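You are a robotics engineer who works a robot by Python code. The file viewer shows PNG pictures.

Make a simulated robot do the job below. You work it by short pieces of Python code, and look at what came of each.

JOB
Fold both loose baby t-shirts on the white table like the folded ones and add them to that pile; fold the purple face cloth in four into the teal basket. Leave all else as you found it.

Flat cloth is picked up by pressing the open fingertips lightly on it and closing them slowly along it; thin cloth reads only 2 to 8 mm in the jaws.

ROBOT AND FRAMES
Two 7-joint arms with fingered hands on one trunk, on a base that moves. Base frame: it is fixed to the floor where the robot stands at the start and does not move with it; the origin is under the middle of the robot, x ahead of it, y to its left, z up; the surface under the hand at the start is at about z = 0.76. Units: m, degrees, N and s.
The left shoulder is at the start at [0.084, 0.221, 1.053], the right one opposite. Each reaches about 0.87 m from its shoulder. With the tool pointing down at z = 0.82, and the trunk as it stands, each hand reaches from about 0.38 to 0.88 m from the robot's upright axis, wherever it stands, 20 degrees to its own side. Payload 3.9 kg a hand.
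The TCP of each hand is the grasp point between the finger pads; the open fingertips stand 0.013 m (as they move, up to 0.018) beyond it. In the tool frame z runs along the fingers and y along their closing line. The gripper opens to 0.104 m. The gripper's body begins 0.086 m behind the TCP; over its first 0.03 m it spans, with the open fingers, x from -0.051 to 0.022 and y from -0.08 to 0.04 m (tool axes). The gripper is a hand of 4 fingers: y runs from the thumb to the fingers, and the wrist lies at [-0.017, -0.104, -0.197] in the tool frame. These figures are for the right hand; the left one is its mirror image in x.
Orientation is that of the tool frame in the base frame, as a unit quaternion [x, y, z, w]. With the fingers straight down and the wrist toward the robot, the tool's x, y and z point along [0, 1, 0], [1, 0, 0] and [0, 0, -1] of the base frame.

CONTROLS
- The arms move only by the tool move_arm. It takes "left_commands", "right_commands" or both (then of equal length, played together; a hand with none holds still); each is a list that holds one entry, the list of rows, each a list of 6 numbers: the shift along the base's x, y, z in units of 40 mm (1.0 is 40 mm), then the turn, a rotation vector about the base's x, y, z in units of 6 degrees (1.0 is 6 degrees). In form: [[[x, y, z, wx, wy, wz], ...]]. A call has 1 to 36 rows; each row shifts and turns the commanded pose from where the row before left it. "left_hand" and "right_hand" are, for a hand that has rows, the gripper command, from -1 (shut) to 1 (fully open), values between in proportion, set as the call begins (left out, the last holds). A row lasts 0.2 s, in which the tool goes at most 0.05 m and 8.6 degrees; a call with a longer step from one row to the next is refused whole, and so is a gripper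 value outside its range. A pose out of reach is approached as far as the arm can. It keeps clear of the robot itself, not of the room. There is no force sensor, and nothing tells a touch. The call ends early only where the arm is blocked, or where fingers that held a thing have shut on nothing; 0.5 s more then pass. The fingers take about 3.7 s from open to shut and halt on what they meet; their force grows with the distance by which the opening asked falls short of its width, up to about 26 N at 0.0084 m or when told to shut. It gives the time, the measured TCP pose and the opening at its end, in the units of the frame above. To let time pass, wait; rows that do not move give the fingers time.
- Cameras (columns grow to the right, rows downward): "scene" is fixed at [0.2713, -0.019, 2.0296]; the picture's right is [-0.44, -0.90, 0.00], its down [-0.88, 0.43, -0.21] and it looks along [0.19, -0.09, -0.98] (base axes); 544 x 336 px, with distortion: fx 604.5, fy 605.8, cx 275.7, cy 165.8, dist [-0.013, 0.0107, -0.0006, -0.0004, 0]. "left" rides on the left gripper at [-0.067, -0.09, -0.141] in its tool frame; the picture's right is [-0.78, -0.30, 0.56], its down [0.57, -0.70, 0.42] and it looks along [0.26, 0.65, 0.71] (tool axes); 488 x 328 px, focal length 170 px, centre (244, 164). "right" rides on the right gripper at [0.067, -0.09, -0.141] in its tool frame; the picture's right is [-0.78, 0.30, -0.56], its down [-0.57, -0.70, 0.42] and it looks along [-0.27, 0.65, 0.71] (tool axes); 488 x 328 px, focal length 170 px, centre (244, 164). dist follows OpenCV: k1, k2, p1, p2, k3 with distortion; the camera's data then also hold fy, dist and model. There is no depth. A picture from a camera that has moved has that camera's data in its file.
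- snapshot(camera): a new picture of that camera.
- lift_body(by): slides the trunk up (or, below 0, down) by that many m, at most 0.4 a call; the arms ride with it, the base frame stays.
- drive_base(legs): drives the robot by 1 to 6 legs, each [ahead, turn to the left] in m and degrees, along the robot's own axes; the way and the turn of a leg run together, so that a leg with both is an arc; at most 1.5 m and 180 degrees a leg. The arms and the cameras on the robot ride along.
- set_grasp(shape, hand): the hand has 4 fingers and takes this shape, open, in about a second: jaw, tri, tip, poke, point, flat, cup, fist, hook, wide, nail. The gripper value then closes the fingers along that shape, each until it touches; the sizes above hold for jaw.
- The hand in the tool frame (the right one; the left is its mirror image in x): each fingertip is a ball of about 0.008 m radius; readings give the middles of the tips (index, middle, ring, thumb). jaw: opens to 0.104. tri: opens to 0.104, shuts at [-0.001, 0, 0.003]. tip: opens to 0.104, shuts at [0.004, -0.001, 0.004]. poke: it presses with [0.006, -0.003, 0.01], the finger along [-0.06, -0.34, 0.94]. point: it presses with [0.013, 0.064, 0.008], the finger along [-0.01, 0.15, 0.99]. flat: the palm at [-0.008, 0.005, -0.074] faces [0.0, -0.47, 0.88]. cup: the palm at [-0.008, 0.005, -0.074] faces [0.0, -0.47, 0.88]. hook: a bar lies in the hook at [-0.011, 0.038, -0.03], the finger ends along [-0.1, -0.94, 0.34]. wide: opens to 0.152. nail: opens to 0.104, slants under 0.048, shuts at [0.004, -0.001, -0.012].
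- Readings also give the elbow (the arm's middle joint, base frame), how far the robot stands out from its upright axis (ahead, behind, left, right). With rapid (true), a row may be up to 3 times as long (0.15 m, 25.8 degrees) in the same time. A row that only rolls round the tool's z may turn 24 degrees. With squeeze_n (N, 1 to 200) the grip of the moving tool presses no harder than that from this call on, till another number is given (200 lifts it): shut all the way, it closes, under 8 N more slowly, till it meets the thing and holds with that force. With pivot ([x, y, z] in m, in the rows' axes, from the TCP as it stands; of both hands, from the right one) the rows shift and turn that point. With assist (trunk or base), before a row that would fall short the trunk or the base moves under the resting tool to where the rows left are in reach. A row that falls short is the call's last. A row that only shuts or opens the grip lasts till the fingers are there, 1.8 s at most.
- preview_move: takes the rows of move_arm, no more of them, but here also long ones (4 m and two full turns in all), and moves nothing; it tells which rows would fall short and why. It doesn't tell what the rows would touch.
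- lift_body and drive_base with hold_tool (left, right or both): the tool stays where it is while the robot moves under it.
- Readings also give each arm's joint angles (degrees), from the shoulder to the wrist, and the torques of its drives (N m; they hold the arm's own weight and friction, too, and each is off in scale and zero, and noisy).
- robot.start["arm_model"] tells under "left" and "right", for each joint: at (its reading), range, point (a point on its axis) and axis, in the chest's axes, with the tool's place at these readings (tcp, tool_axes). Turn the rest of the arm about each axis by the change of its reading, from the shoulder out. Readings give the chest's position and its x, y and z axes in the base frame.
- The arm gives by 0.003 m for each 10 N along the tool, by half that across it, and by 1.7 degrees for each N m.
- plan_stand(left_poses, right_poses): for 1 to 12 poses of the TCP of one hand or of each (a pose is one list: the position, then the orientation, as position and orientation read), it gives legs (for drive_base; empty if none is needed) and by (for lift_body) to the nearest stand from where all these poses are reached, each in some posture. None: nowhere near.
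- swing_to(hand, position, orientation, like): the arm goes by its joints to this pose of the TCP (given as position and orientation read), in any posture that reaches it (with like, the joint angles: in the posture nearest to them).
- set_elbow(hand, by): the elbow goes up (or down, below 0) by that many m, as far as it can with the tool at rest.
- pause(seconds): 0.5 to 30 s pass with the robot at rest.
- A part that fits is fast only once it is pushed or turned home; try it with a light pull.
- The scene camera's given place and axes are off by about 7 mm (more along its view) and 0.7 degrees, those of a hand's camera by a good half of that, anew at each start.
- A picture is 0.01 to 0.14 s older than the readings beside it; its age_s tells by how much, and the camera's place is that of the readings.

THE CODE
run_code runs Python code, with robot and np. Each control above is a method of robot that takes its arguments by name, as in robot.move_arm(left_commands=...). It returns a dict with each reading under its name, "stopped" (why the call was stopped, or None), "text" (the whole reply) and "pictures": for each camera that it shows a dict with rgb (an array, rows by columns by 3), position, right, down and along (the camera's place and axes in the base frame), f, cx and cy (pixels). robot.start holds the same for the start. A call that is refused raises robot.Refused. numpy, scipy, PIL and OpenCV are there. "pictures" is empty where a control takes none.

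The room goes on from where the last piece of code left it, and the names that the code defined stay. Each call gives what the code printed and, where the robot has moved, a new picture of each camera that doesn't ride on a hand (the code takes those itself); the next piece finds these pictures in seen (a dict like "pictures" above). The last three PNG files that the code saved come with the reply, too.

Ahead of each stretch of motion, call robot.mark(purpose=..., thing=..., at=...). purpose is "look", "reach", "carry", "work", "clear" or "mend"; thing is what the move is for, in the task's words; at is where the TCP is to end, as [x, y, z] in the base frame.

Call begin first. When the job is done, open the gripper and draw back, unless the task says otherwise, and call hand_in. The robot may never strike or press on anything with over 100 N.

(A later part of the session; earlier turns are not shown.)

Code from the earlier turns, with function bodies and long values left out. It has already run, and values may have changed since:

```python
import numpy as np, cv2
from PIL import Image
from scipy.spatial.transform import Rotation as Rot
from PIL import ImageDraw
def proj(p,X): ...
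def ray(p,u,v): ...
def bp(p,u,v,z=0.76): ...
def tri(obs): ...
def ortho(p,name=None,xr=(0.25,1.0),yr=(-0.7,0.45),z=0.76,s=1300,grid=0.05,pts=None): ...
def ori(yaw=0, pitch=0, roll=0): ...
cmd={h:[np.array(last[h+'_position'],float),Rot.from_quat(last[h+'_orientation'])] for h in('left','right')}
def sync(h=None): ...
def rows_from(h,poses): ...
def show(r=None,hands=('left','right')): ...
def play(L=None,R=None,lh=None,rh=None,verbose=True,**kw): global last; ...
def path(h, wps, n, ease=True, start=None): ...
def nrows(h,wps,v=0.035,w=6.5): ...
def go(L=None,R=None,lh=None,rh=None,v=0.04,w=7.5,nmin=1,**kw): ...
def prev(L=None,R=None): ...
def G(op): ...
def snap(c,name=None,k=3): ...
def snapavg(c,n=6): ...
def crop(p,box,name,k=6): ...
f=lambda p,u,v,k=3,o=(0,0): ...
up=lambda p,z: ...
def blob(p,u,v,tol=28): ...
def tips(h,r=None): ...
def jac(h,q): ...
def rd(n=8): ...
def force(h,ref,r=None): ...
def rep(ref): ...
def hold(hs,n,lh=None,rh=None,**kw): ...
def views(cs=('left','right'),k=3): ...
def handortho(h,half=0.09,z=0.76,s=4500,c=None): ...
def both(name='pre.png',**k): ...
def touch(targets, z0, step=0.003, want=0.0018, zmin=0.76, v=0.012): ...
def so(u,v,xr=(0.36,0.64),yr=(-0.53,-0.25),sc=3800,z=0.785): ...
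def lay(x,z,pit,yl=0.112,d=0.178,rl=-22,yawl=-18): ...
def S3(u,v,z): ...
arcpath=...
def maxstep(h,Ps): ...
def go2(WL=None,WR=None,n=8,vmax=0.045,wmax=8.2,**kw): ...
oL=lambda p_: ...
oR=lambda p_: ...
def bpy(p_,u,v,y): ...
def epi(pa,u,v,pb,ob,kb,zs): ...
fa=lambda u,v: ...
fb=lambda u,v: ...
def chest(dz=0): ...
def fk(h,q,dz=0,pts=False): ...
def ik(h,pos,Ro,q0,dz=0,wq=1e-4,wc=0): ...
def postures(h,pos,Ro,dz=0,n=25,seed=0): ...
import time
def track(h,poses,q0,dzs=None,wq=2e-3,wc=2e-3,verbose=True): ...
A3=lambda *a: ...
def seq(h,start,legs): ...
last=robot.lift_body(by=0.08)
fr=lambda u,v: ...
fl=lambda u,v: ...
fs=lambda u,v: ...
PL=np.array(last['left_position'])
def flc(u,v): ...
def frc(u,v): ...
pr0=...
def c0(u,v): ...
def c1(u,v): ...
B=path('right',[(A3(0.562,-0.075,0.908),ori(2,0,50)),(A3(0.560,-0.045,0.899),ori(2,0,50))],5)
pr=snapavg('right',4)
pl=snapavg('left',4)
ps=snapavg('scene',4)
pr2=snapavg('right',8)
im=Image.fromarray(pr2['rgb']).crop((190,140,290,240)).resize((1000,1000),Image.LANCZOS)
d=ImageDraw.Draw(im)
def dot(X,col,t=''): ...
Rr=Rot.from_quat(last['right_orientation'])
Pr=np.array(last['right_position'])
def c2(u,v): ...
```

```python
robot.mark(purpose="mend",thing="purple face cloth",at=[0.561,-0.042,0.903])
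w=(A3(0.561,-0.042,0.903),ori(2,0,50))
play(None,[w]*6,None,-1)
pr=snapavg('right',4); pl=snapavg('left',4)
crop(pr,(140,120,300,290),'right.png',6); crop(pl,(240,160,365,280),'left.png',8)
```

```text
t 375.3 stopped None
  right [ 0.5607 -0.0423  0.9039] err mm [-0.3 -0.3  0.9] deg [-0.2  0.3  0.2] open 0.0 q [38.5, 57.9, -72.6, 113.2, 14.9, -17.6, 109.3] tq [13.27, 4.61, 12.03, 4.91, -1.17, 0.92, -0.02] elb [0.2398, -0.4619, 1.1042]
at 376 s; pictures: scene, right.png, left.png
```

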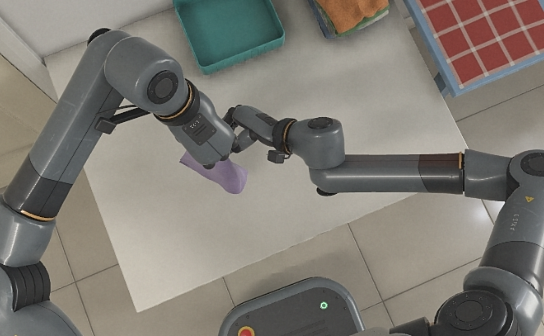

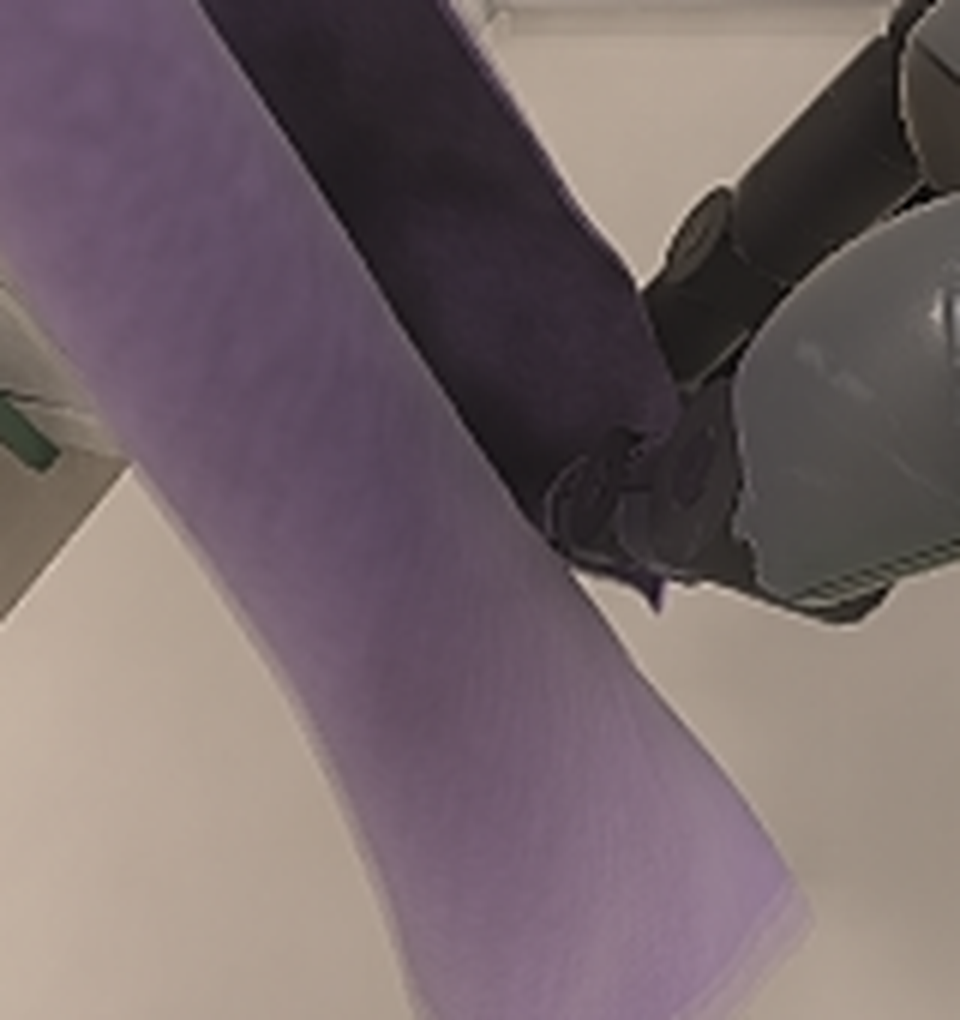

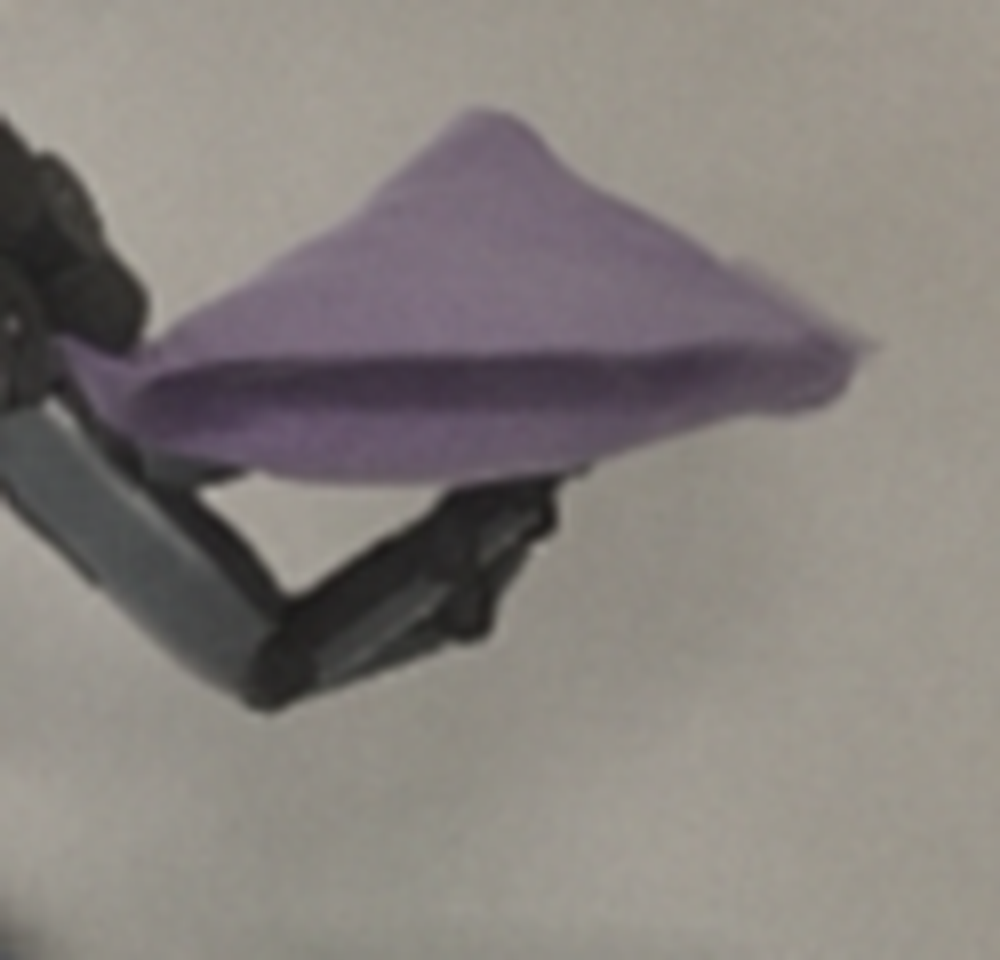

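```python
from scipy.spatial.transform import Slerp
def spread(H,cend,RL,RR,n=20,dist=0.208,zhold=0.5):
    pL0,RL0=cmd['left']; pR0,RR0=cmd['right']
    d0=pR0-pL0; d1=dist*np.array([np.sin(np.radians(H)),-np.cos(np.radians(H)),0])
    ax=np.cross(d0,d1); ang=np.arctan2(np.linalg.norm(ax),d0@d1); ax/=np.linalg.norm(ax)
    pL1=np.array(cend)-d1/2
    sL=Slerp([0,1],Rot.concatenate([RL0,RL])); sR=Slerp([0,1],Rot.concatenate([RR0,RR]))
    A=[];B=[]
    for i in range(1,n+1):
        s=i/n; s=0.5*s+0.5*(3*s*s-2*s**3)
        ln=np.linalg.norm(d0)*(1-s)+dist*s-0.012*np.sin(np.pi*s)
        d=Rot.from_rotvec(ax*ang*s).apply(d0/np.linalg.norm(d0))*ln
        pl_=pL0+(pL1-pL0)*s; pl_[2]=pL0[2]+(pL1[2]-pL0[2])*s**3
        A.append((pl_,sL(s))); B.append((pl_+d,sR(s)))
    return A,B
qL=last['left_joint angles']; qR=last['right_joint angles']
for H,RL,RR in ((90,ori(-115,0,0),ori(75,0,-20)),(70,ori(-130,0,0),ori(62,0,-15))):
    u=A3(np.cos(np.radians(H)),np.sin(np.radians(H)),0); c=A3(0.565,0.05,1.035)
    A,B=spread(H,c,RL,RR)
    legs=lambda X:[([(X[-1][0]-0.05*u+[0,0,-0.09],X[-1][1]),(X[-1][0]-0.22*u+[0,0,-0.24],X[-1][1])],8),([(X[-1][0]-0.11*u+[0,0,-0.16],X[-1][1]),(X[-1][0]+[0,0,-0.255],X[-1][1])],8)]
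    A2=A+seq('left',A[-1],legs(A)); B2=B+seq('right',B[-1],legs(B))
    print('H',H)
    for h,X,q in (('left',A2,qL),('right',B2,qR)):
        o=track(h,X,q,0)
        for i in (19,27,35): print('     ',np.round(o[i][0]),round(o[i][1],4),np.round(fk(h,o[i][0],0,True)[2][3],2))
    r=prev(A2,B2)
```

```text
H 90
left max err 0.0 min margin 18 max step 9 end [ 51.  58. -85.  90. -63.  47.  89.] margin 54
      [ 79.  78. -84. 112. -48.  61. 104.] 0.0 [0.34 0.42 1.28]
      [ 66.  24. -92.  70. -63.  43. 107.] 0.0 [0.42 0.22 1.12]
      [ 51.  58. -85.  90. -63.  47.  89.] 0.0 [0.35 0.39 1.14]
right max err 0.0001 min margin 32 max step 16 end [ 61.  18. -85.  69.  53. -28. -10.] margin 41
      [ 98.  37. -93.  94.  82. -34.  -1.] 0.0 [ 0.39 -0.31  1.3 ]
      [ 64.  50. -91.  86.  85. -19. -38.] 0.0 [ 0.33 -0.41  1.16]
      [ 61.  18. -85.  69.  53. -28. -10.] 0.0 [ 0.36 -0.27  1.09]
every row is in reach
left fingertips at the last pose, as now bent (base frame): [[0.456, 0.054, 0.777], [0.469, 0.04, 0.773], [0.488, 0.037, 0.78], [0.466, 0.047, 0.78]]
right fingertips at the last pose, as now bent (base frame): [[0.664, 0.054, 0.776], [0.681, 0.05, 0.781], [0.695, 0.043, 0.792], [0.67, 0.045, 0.78]]
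H 70
left max err 0.0 min margin 18 max step 8 end [ 52.  58. -85.  85. -61.  59.  73.] margin 56
      [ 81.  78. -88. 106. -45.  72.  87.] 0.0 [0.34 0.42 1.29]
      [ 64.  32. -94.  84. -66.  46. 100.] 0.0 [0.41 0.26 1.13]
      [ 52.  58. -85.  85. -61.  59.  73.] 0.0 [0.35 0.39 1.14]
right max err 0.0 min margin 31 max step 9 end [ 60.  23. -85.  74.  44. -31.  10.] margin 46
      [ 93.  42. -89.  99.  74. -41.  15.] 0.0 [ 0.38 -0.34  1.29]
      [ 55.  62. -90. 105.  43. -20.   9.] 0.0 [ 0.27 -0.46  1.16]
      [ 60.  23. -85.  74.  44. -31.  10.] 0.0 [ 0.36 -0.3   1.09]
every row is in reach
left fingertips at the last pose, as now bent (base frame): [[0.463, 0.09, 0.777], [0.472, 0.073, 0.773], [0.49, 0.066, 0.78], [0.471, 0.081, 0.78]]
right fingertips at the last pose, as now bent (base frame): [[0.658, 0.02, 0.776], [0.674, 0.012, 0.78], [0.687, 0.001, 0.789], [0.662, 0.009, 0.779]]
at 377 s; pictures: scene
```

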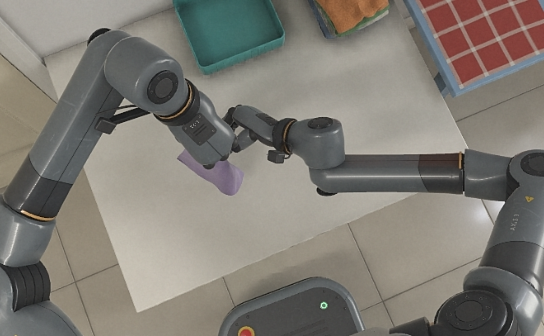

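```python
robot.mark(purpose="work",thing="purple face cloth",at=[0.461,0.05,1.03])
A,B=spread(90,A3(0.565,0.05,1.03),ori(-115,0,0),ori(78,0,-18),n=18)
print(maxstep('left',A),maxstep('right',B))
r=prev(A,B)
if 'every row is in reach' in r['text']:
    play(A,B)
    time.sleep(1.0)
    ps=snapavg('scene',4); pl=snapavg('left',4); pr=snapavg('right',4)
    crop(ps,(80,60,340,280),'scene.png',4); crop(pl,(0,0,488,328),'left.png',3); crop(pr,(0,0,488,328),'right.png',3)
```

```text
(np.float64(0.01130172819009431), np.float64(3.581338957672351)) (np.float64(0.015732867000729605), np.float64(6.817824883284063))
every row is in reach
left fingertips at the last pose, as now bent (base frame): [[0.455, 0.053, 1.027], [0.469, 0.039, 1.023], [0.488, 0.037, 1.03], [0.465, 0.046, 1.03]]
right fingertips at the last pose, as now bent (base frame): [[0.664, 0.054, 1.026], [0.681, 0.051, 1.03], [0.696, 0.044, 1.041], [0.671, 0.045, 1.029]]
t 381.3 stopped None
  left [0.4632 0.0494 1.0305] err mm [ 2.2 -0.6  0.5] deg [-0.4 -0.4  0. ] open 0.0 q [47.5, 65.7, -44.7, 108.1, -67.9, 77.4, 115.2] tq [12.13, 5.94, 6.03, 2.21, 2.29, 0.57, 0.25] elb [0.3343, 0.4201, 1.1701]
  right [0.6674 0.0501 1.0304] err mm [-1.6  0.1  0.4] deg [ 0.  -0.1  0.1] open 0.0 q [124.5, 25.3, -138.2, 85.5, 29.6, 16.0, 76.6] tq [19.84, 9.7, 5.6, -10.81, 1.28, -1.59, -0.1] elb [0.3621, -0.2279, 1.398]
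at 383 s; pictures: scene, scene.png, left.png, right.png
```

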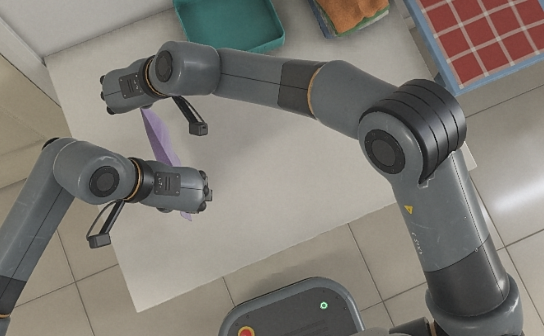

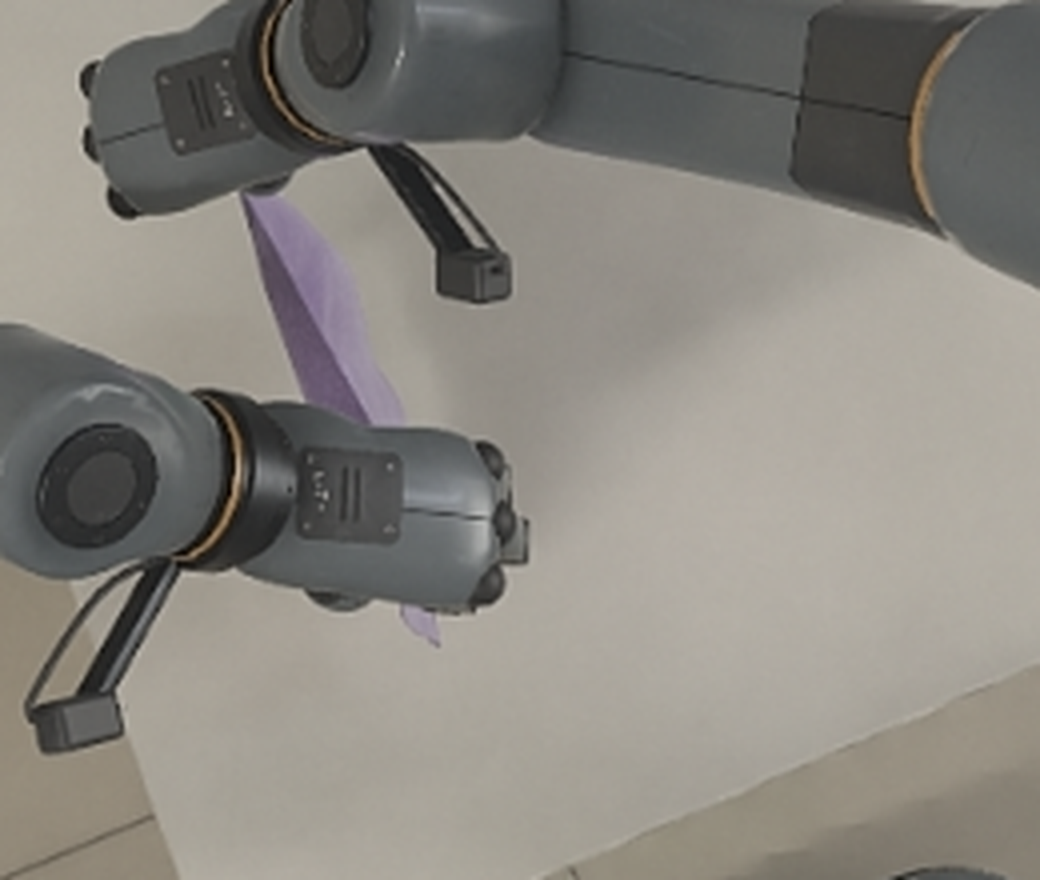

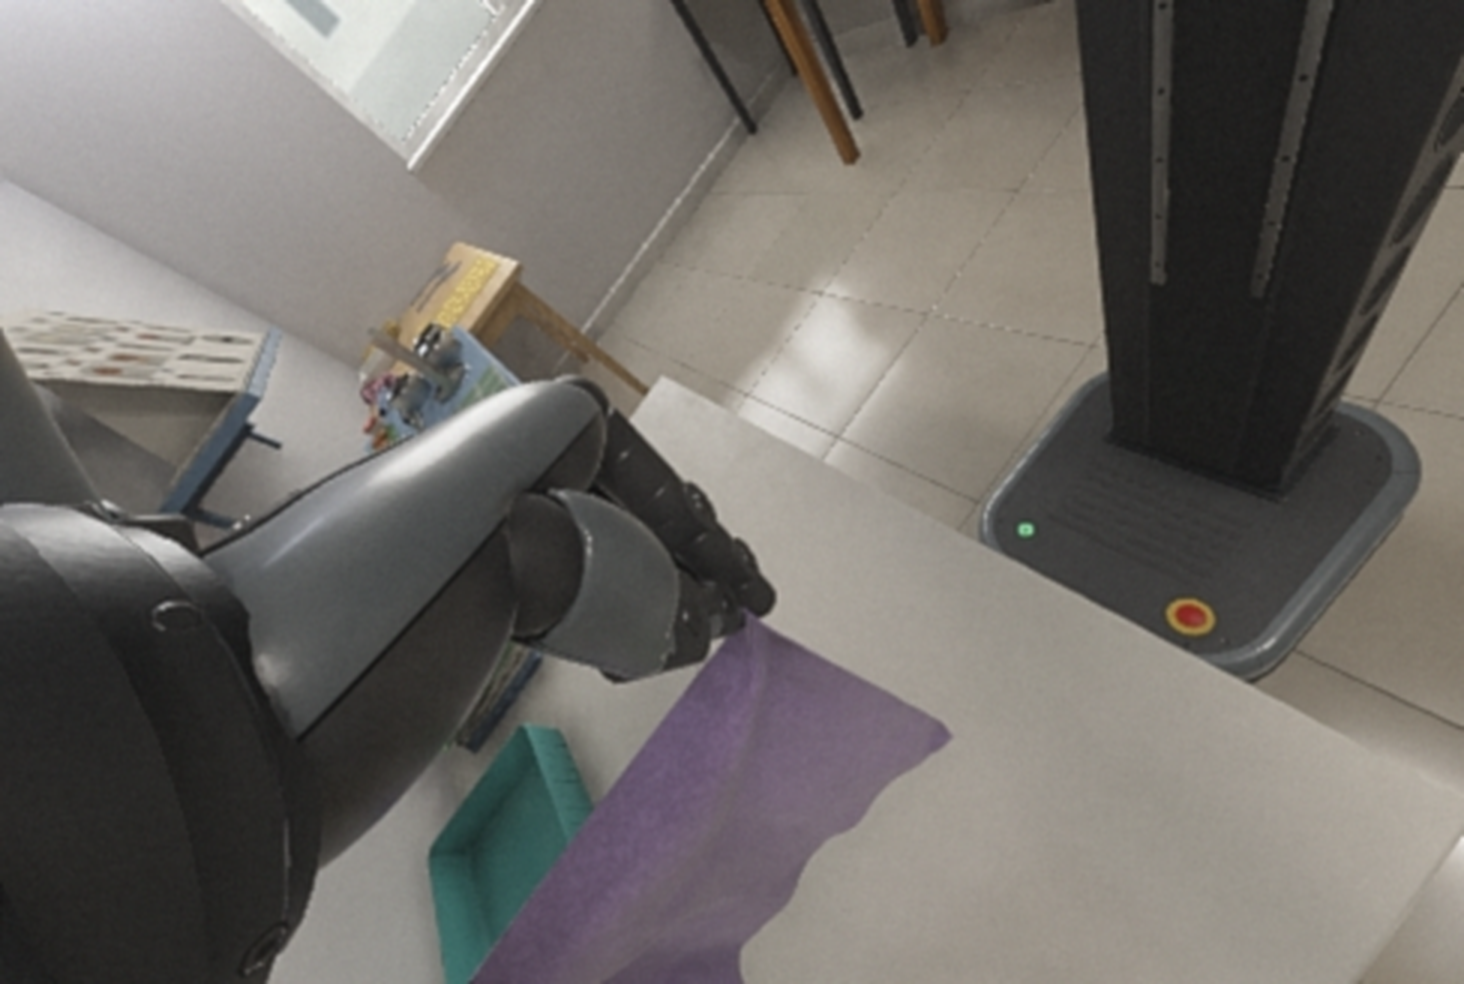

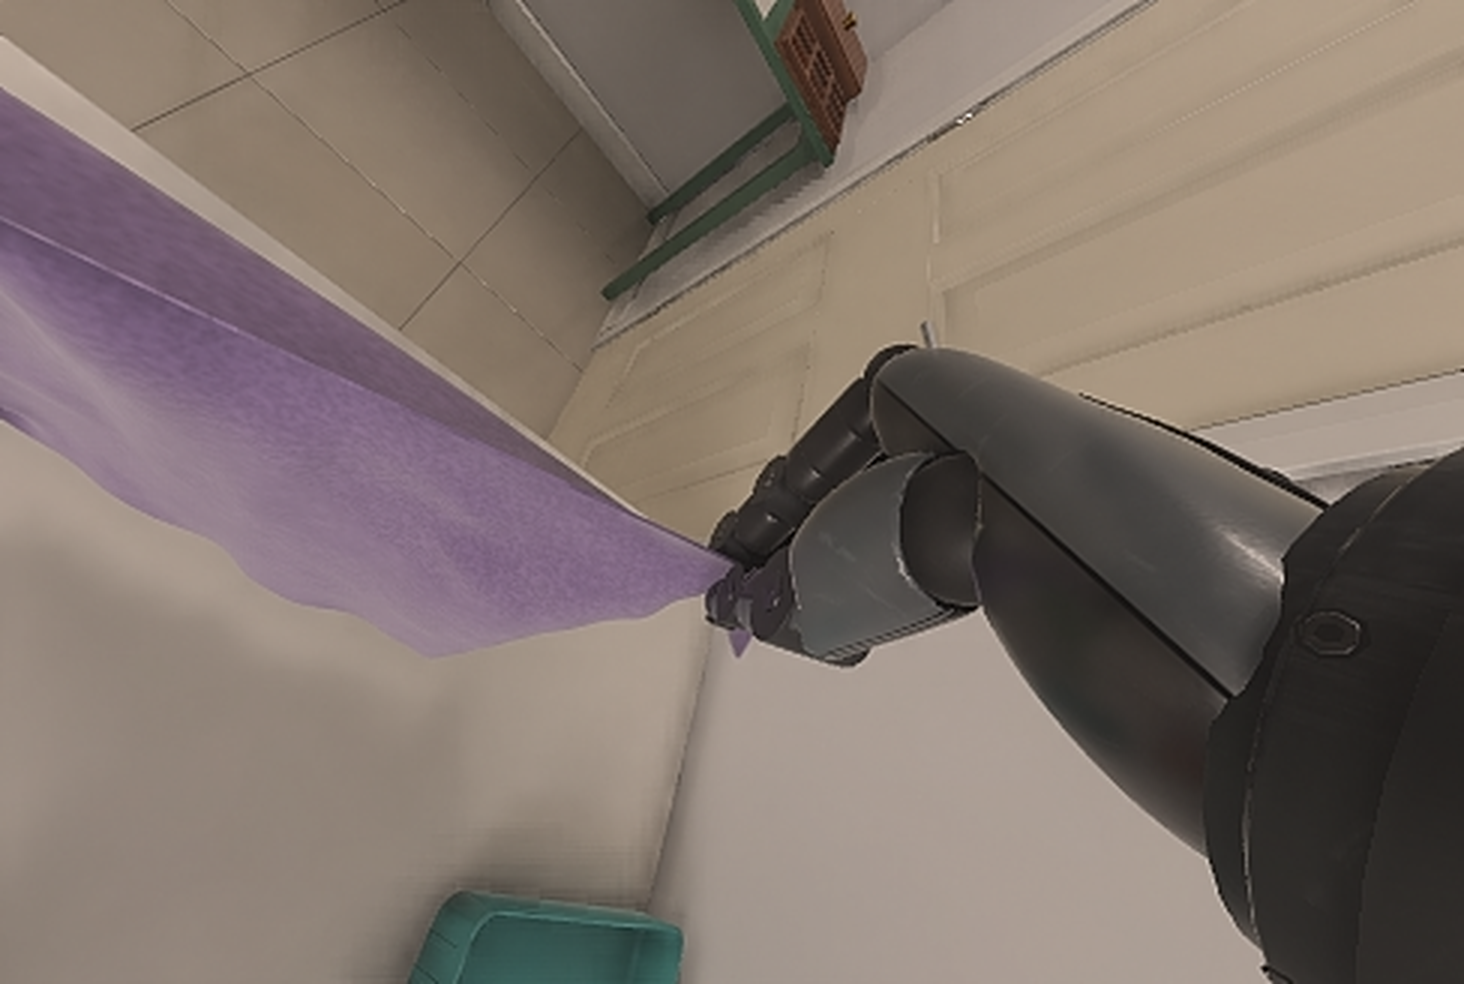

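```python
PL=np.array(last['left_position']); PR=np.array(last['right_position'])
X,e=tri([f(pl,951,736,3),f(ps,438,645,4,(80,60))]); print('C3',np.round(X,3),np.linalg.norm(X-PL),e)
p_,a,b=f(pl,951,736,3); dr=ray(pl,a,b)
for t in (0.33,0.35,0.37,0.39,0.41): X=pl['position']+t*dr; print('  C3 ray',np.round(X,3),round(np.linalg.norm(X-PL),3))
p_,a,b=f(pr,430,657,3); dr=ray(pr,a+0.8,b+2.8)
for t in (0.35,0.37,0.39,0.41,0.43): X=pr['position']+t*dr; print('  C4 ray',np.round(X,3),round(np.linalg.norm(X-PR),3), np.round(proj(ps,X),1))
ps=snapavg('scene',8)
im=Image.fromarray(ps['rgb']).crop((120,90,230,230)).resize((880,1120),Image.LANCZOS); d=ImageDraw.Draw(im)
for X,t in ((PL,'L'),(PR,'R')):
    q=(proj(ps,X+[0.008,0,0])-[120,90]+0.5)*8; d.ellipse([q[0]-4,q[1]-4,q[0]+4,q[1]+4],fill='red'); d.text((q[0]+5,q[1]),t,fill='red')
im.save('scene.png')
crop(snapavg('left',6),(200,170,330,290),'left.png',8)
```

```text
C3 [0.477 0.076 0.804] 0.22893676855327616 [array([-0.7,  0.5]), array([0.2, 0.8])]
  C3 ray [0.471 0.087 0.85 ] 0.184
  C3 ray [0.473 0.083 0.831] 0.203
  C3 ray [0.475 0.078 0.812] 0.221
  C3 ray [0.477 0.074 0.792] 0.24
  C3 ray [0.479 0.069 0.773] 0.259
  C4 ray [0.662 0.029 0.818] 0.214 [172.6 131.2]
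  C4 ray [0.668 0.031 0.799] 0.232 [171.6 131.2]
  C4 ray [0.675 0.034 0.781] 0.25 [170.7 131.3]
  C4 ray [0.682 0.037 0.762] 0.269 [169.8 131.3]
  C4 ray [0.689 0.039 0.743] 0.288 [169.  131.4]
at 383 s; pictures: scene.png, left.png
```

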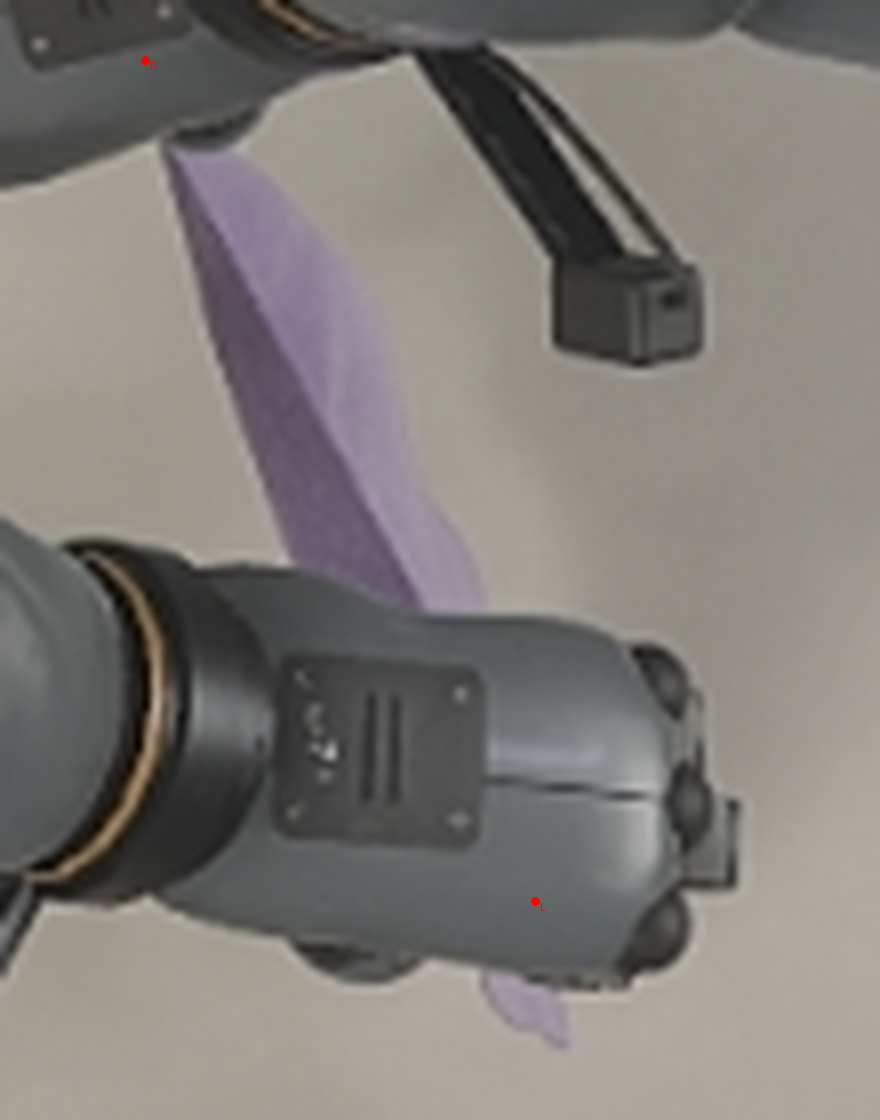

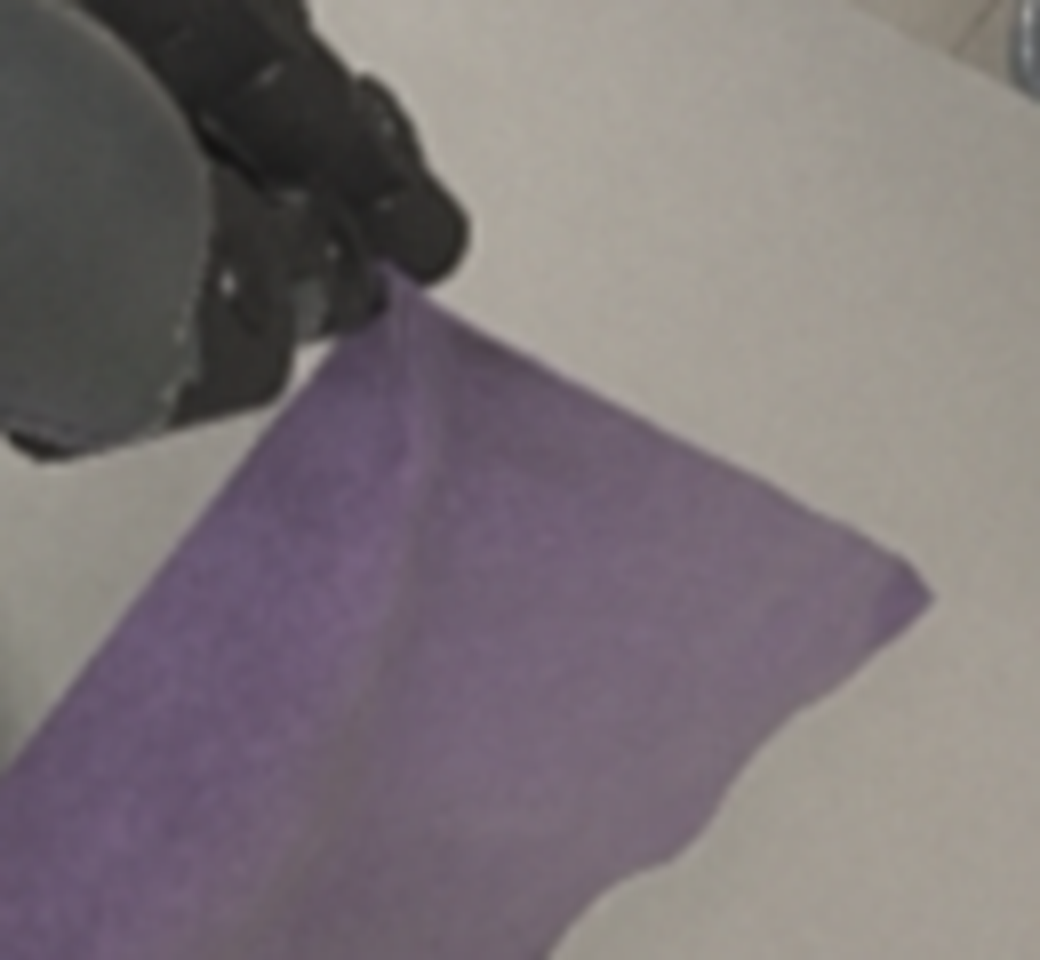

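```python
robot.mark(purpose="work",thing="purple face cloth",at=[0.464,-0.195,0.80])
RL=ori(-112,0,0); RR=ori(80,0,-14)
def pair(y,z,xl=0.464,xr=0.666,RL_=None,RR_=None): return (A3(xl,y,z),RL_ or RL),(A3(xr,y,z),RR_ or RR)
W=[pair(0.042,0.988),pair(-0.025,0.935),pair(-0.11,0.87),pair(-0.195,0.802)]
A=path('left',[w[0] for w in W],16); B=path('right',[w[1] for w in W],16)
print(maxstep('left',A),maxstep('right',B))
r=prev(A,B)
if 'every row is in reach' in r['text']:
    play(A,B)
    ps=snapavg('scene',6); pl=snapavg('left',4); pr=snapavg('right',4)
    ortho(ps,'scene.png',xr=(0.38,0.78),yr=(-0.3,0.15),s=2200); crop(pl,(0,0,488,328),'left.png',3); crop(pr,(0,0,488,328),'right.png',3)
```

```text
(np.float64(0.02767906267992096), np.float64(1.3188793986616631)) (np.float64(0.0276790626799209), np.float64(1.9659894634282957))
every row is in reach
left fingertips at the last pose, as now bent (base frame): [[0.458, -0.192, 0.799], [0.472, -0.205, 0.795], [0.491, -0.207, 0.802], [0.469, -0.198, 0.802]]
right fingertips at the last pose, as now bent (base frame): [[0.661, -0.191, 0.798], [0.678, -0.193, 0.801], [0.693, -0.2, 0.811], [0.668, -0.2, 0.801]]
t 387.1 stopped None
  left [ 0.4659 -0.1961  0.8023] err mm [ 1.9 -1.1  0.3] deg [ 0.  -0.   0.1] open 0.0 q [51.8, 16.3, -67.0, 65.0, -90.6, 56.4, 115.6] tq [13.29, -1.96, 4.97, 4.22, 1.69, 0.13, 0.11] elb [0.383, 0.2029, 1.058]
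  right [ 0.6642 -0.1952  0.8025] err mm [-1.8 -0.2  0.5] deg [-0.2 -0.   0. ] open 0.0 q [83.1, 44.7, -130.1, 71.7, 18.5, 24.4, 46.7] tq [21.69, 6.3, 9.86, -5.2, 1.03, -0.23, -0.02] elb [0.364, -0.3791, 1.224]
at 387 s; pictures: scene, scene.png, left.png, right.png
```

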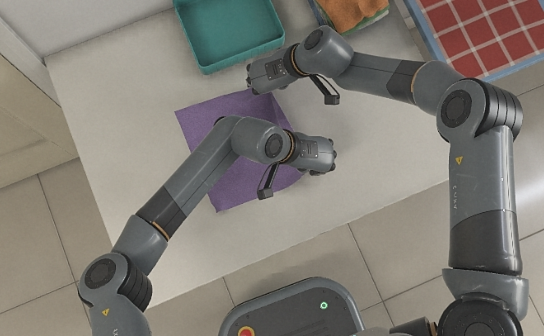

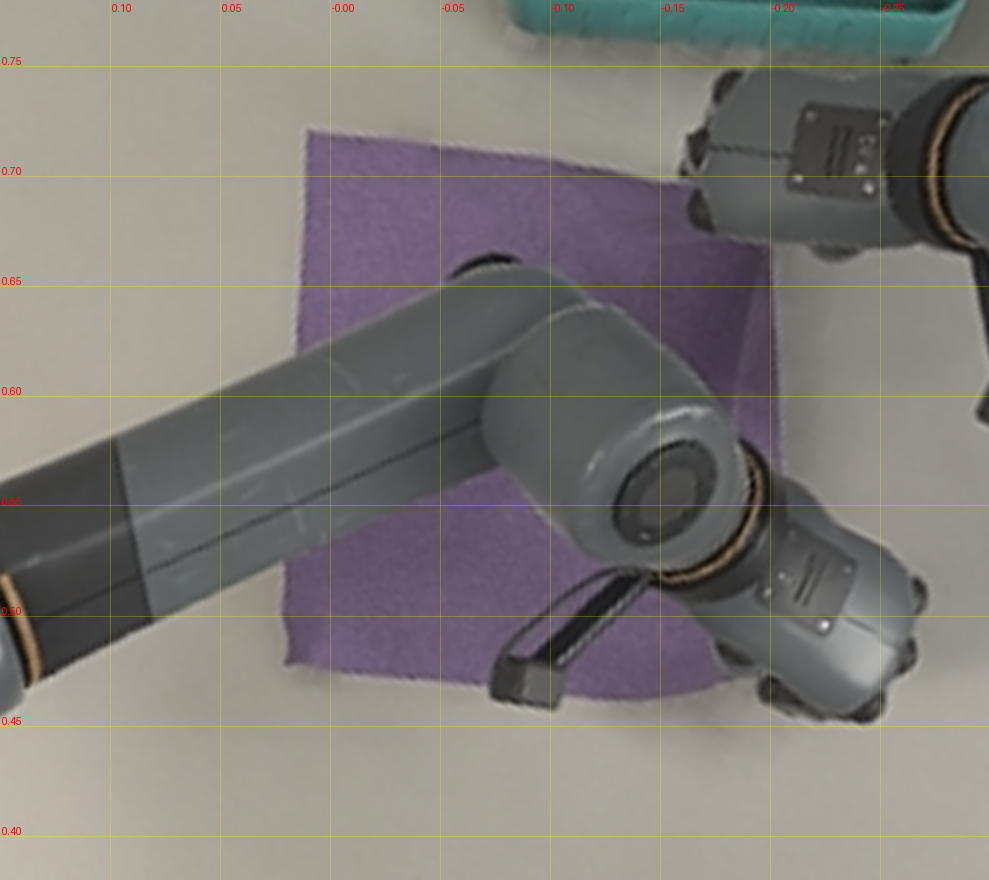

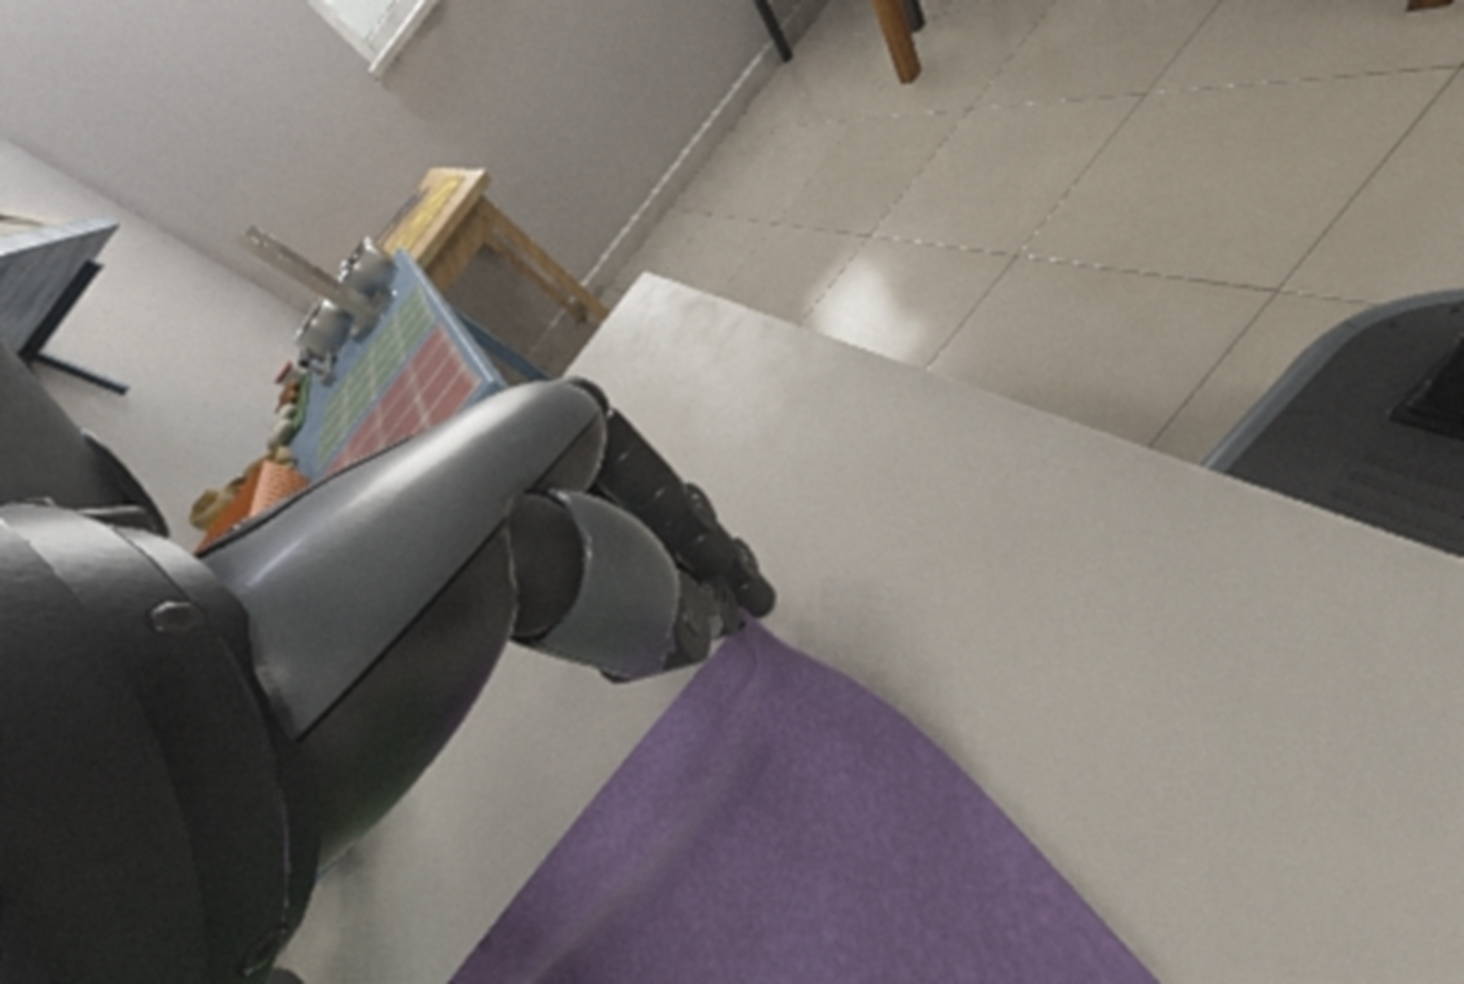

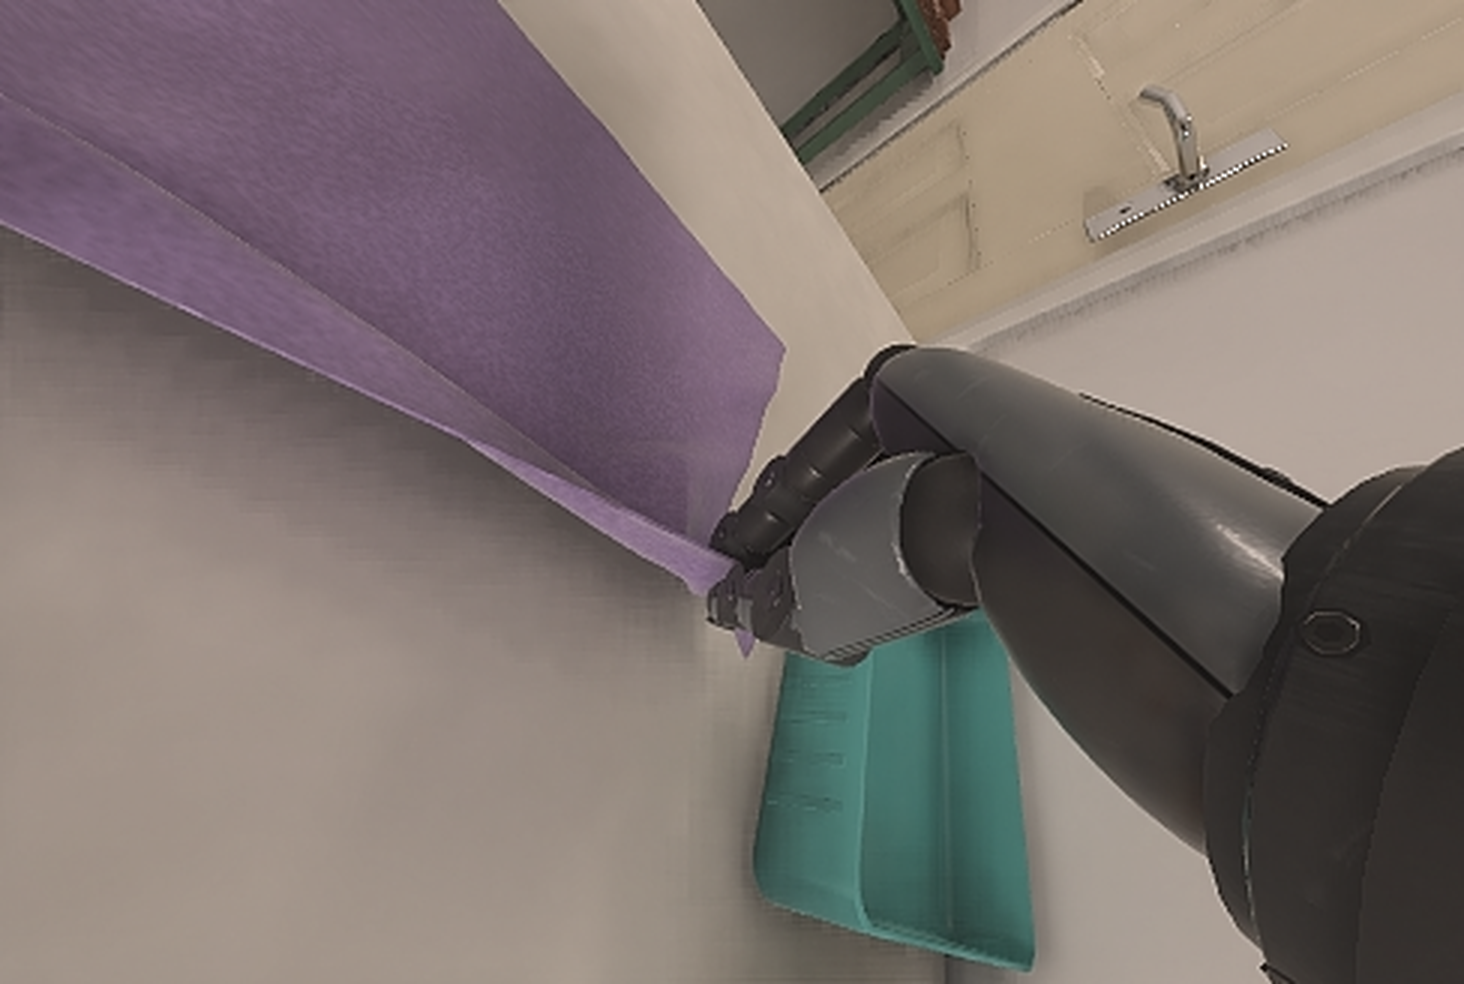

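```python
p_,a,b=f(pr,784,348,3); print('C4 by right cam',np.round(bp(pr,a+0.8,b+2.8,0.76),4))
robot.mark(purpose="work",thing="purple face cloth",at=[0.489,0.005,0.784])
WL=[(A3(0.470,-0.165,0.835),ori(-110,4,0)),(A3(0.477,-0.105,0.852),ori(-106,12,0)),(A3(0.484,-0.045,0.835),ori(-102,20,0)),(A3(0.488,-0.008,0.803),ori(-100,24,0))]
WR=[(A3(0.668,-0.168,0.835),ori(80,-3,-14)),(A3(0.674,-0.112,0.852),ori(80,-9,-14)),(A3(0.681,-0.055,0.833),ori(80,-15,-14)),(A3(0.684,-0.019,0.800),ori(80,-18,-14))]
A=arcpath('left',WL,12); B=arcpath('right',WR,12)
print(maxstep('left',A),maxstep('right',B))
r=prev(A+[(A3(0.489,0.008,0.783),ori(-100,25,0))],B+[(A3(0.686,-0.004,0.779),ori(80,-18,-14))])
if 'every row is in reach' in r['text']:
    play(A,B)
    ps=snapavg('scene',6); pl=snapavg('left',4); pr=snapavg('right',4)
    ortho(ps,'scene.png',xr=(0.38,0.78),yr=(-0.3,0.15),s=2200); crop(pl,(0,0,488,328),'left.png',3); crop(pr,(0,0,488,328),'right.png',3)
```

```text
C4 by right cam [0.7077 0.0045 0.76  ]
(np.float64(0.026603261206747646), np.float64(3.5605664624159825)) (np.float64(0.025039543490838524), np.float64(2.3888888888888884))
every row is in reach
left fingertips at the last pose, as now bent (base frame): [[0.482, 0.008, 0.78], [0.499, -0.003, 0.779], [0.518, 0.002, 0.783], [0.494, 0.006, 0.784]]
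right fingertips at the last pose, as now bent (base frame): [[0.68, -0.001, 0.774], [0.698, -0.004, 0.778], [0.713, -0.009, 0.788], [0.687, -0.01, 0.78]]
t 390.2 stopped None
  left [ 0.4887 -0.0084  0.8031] err mm [ 0.7 -0.4  0.1] deg [-0.2 -0.1 -0.1] open 0.0 q [21.3, 42.2, -46.5, 80.9, -64.9, 57.0, 84.4] tq [11.61, 5.48, 5.32, 3.96, 1.18, 0.06, 0.0] elb [0.272, 0.366, 1.019]
  right [ 0.684  -0.0188  0.801 ] err mm [0.  0.2 1. ] deg [ 0.2 -0.  -0.2] open 0.0 q [94.9, 7.8, -146.6, 49.1, -0.6, 24.8, 101.6] tq [20.43, 6.89, 4.72, -7.31, 1.2, -0.47, -0.03] elb [0.401, -0.197, 1.2229]
at 390 s; pictures: scene, scene.png, left.png, right.png
```

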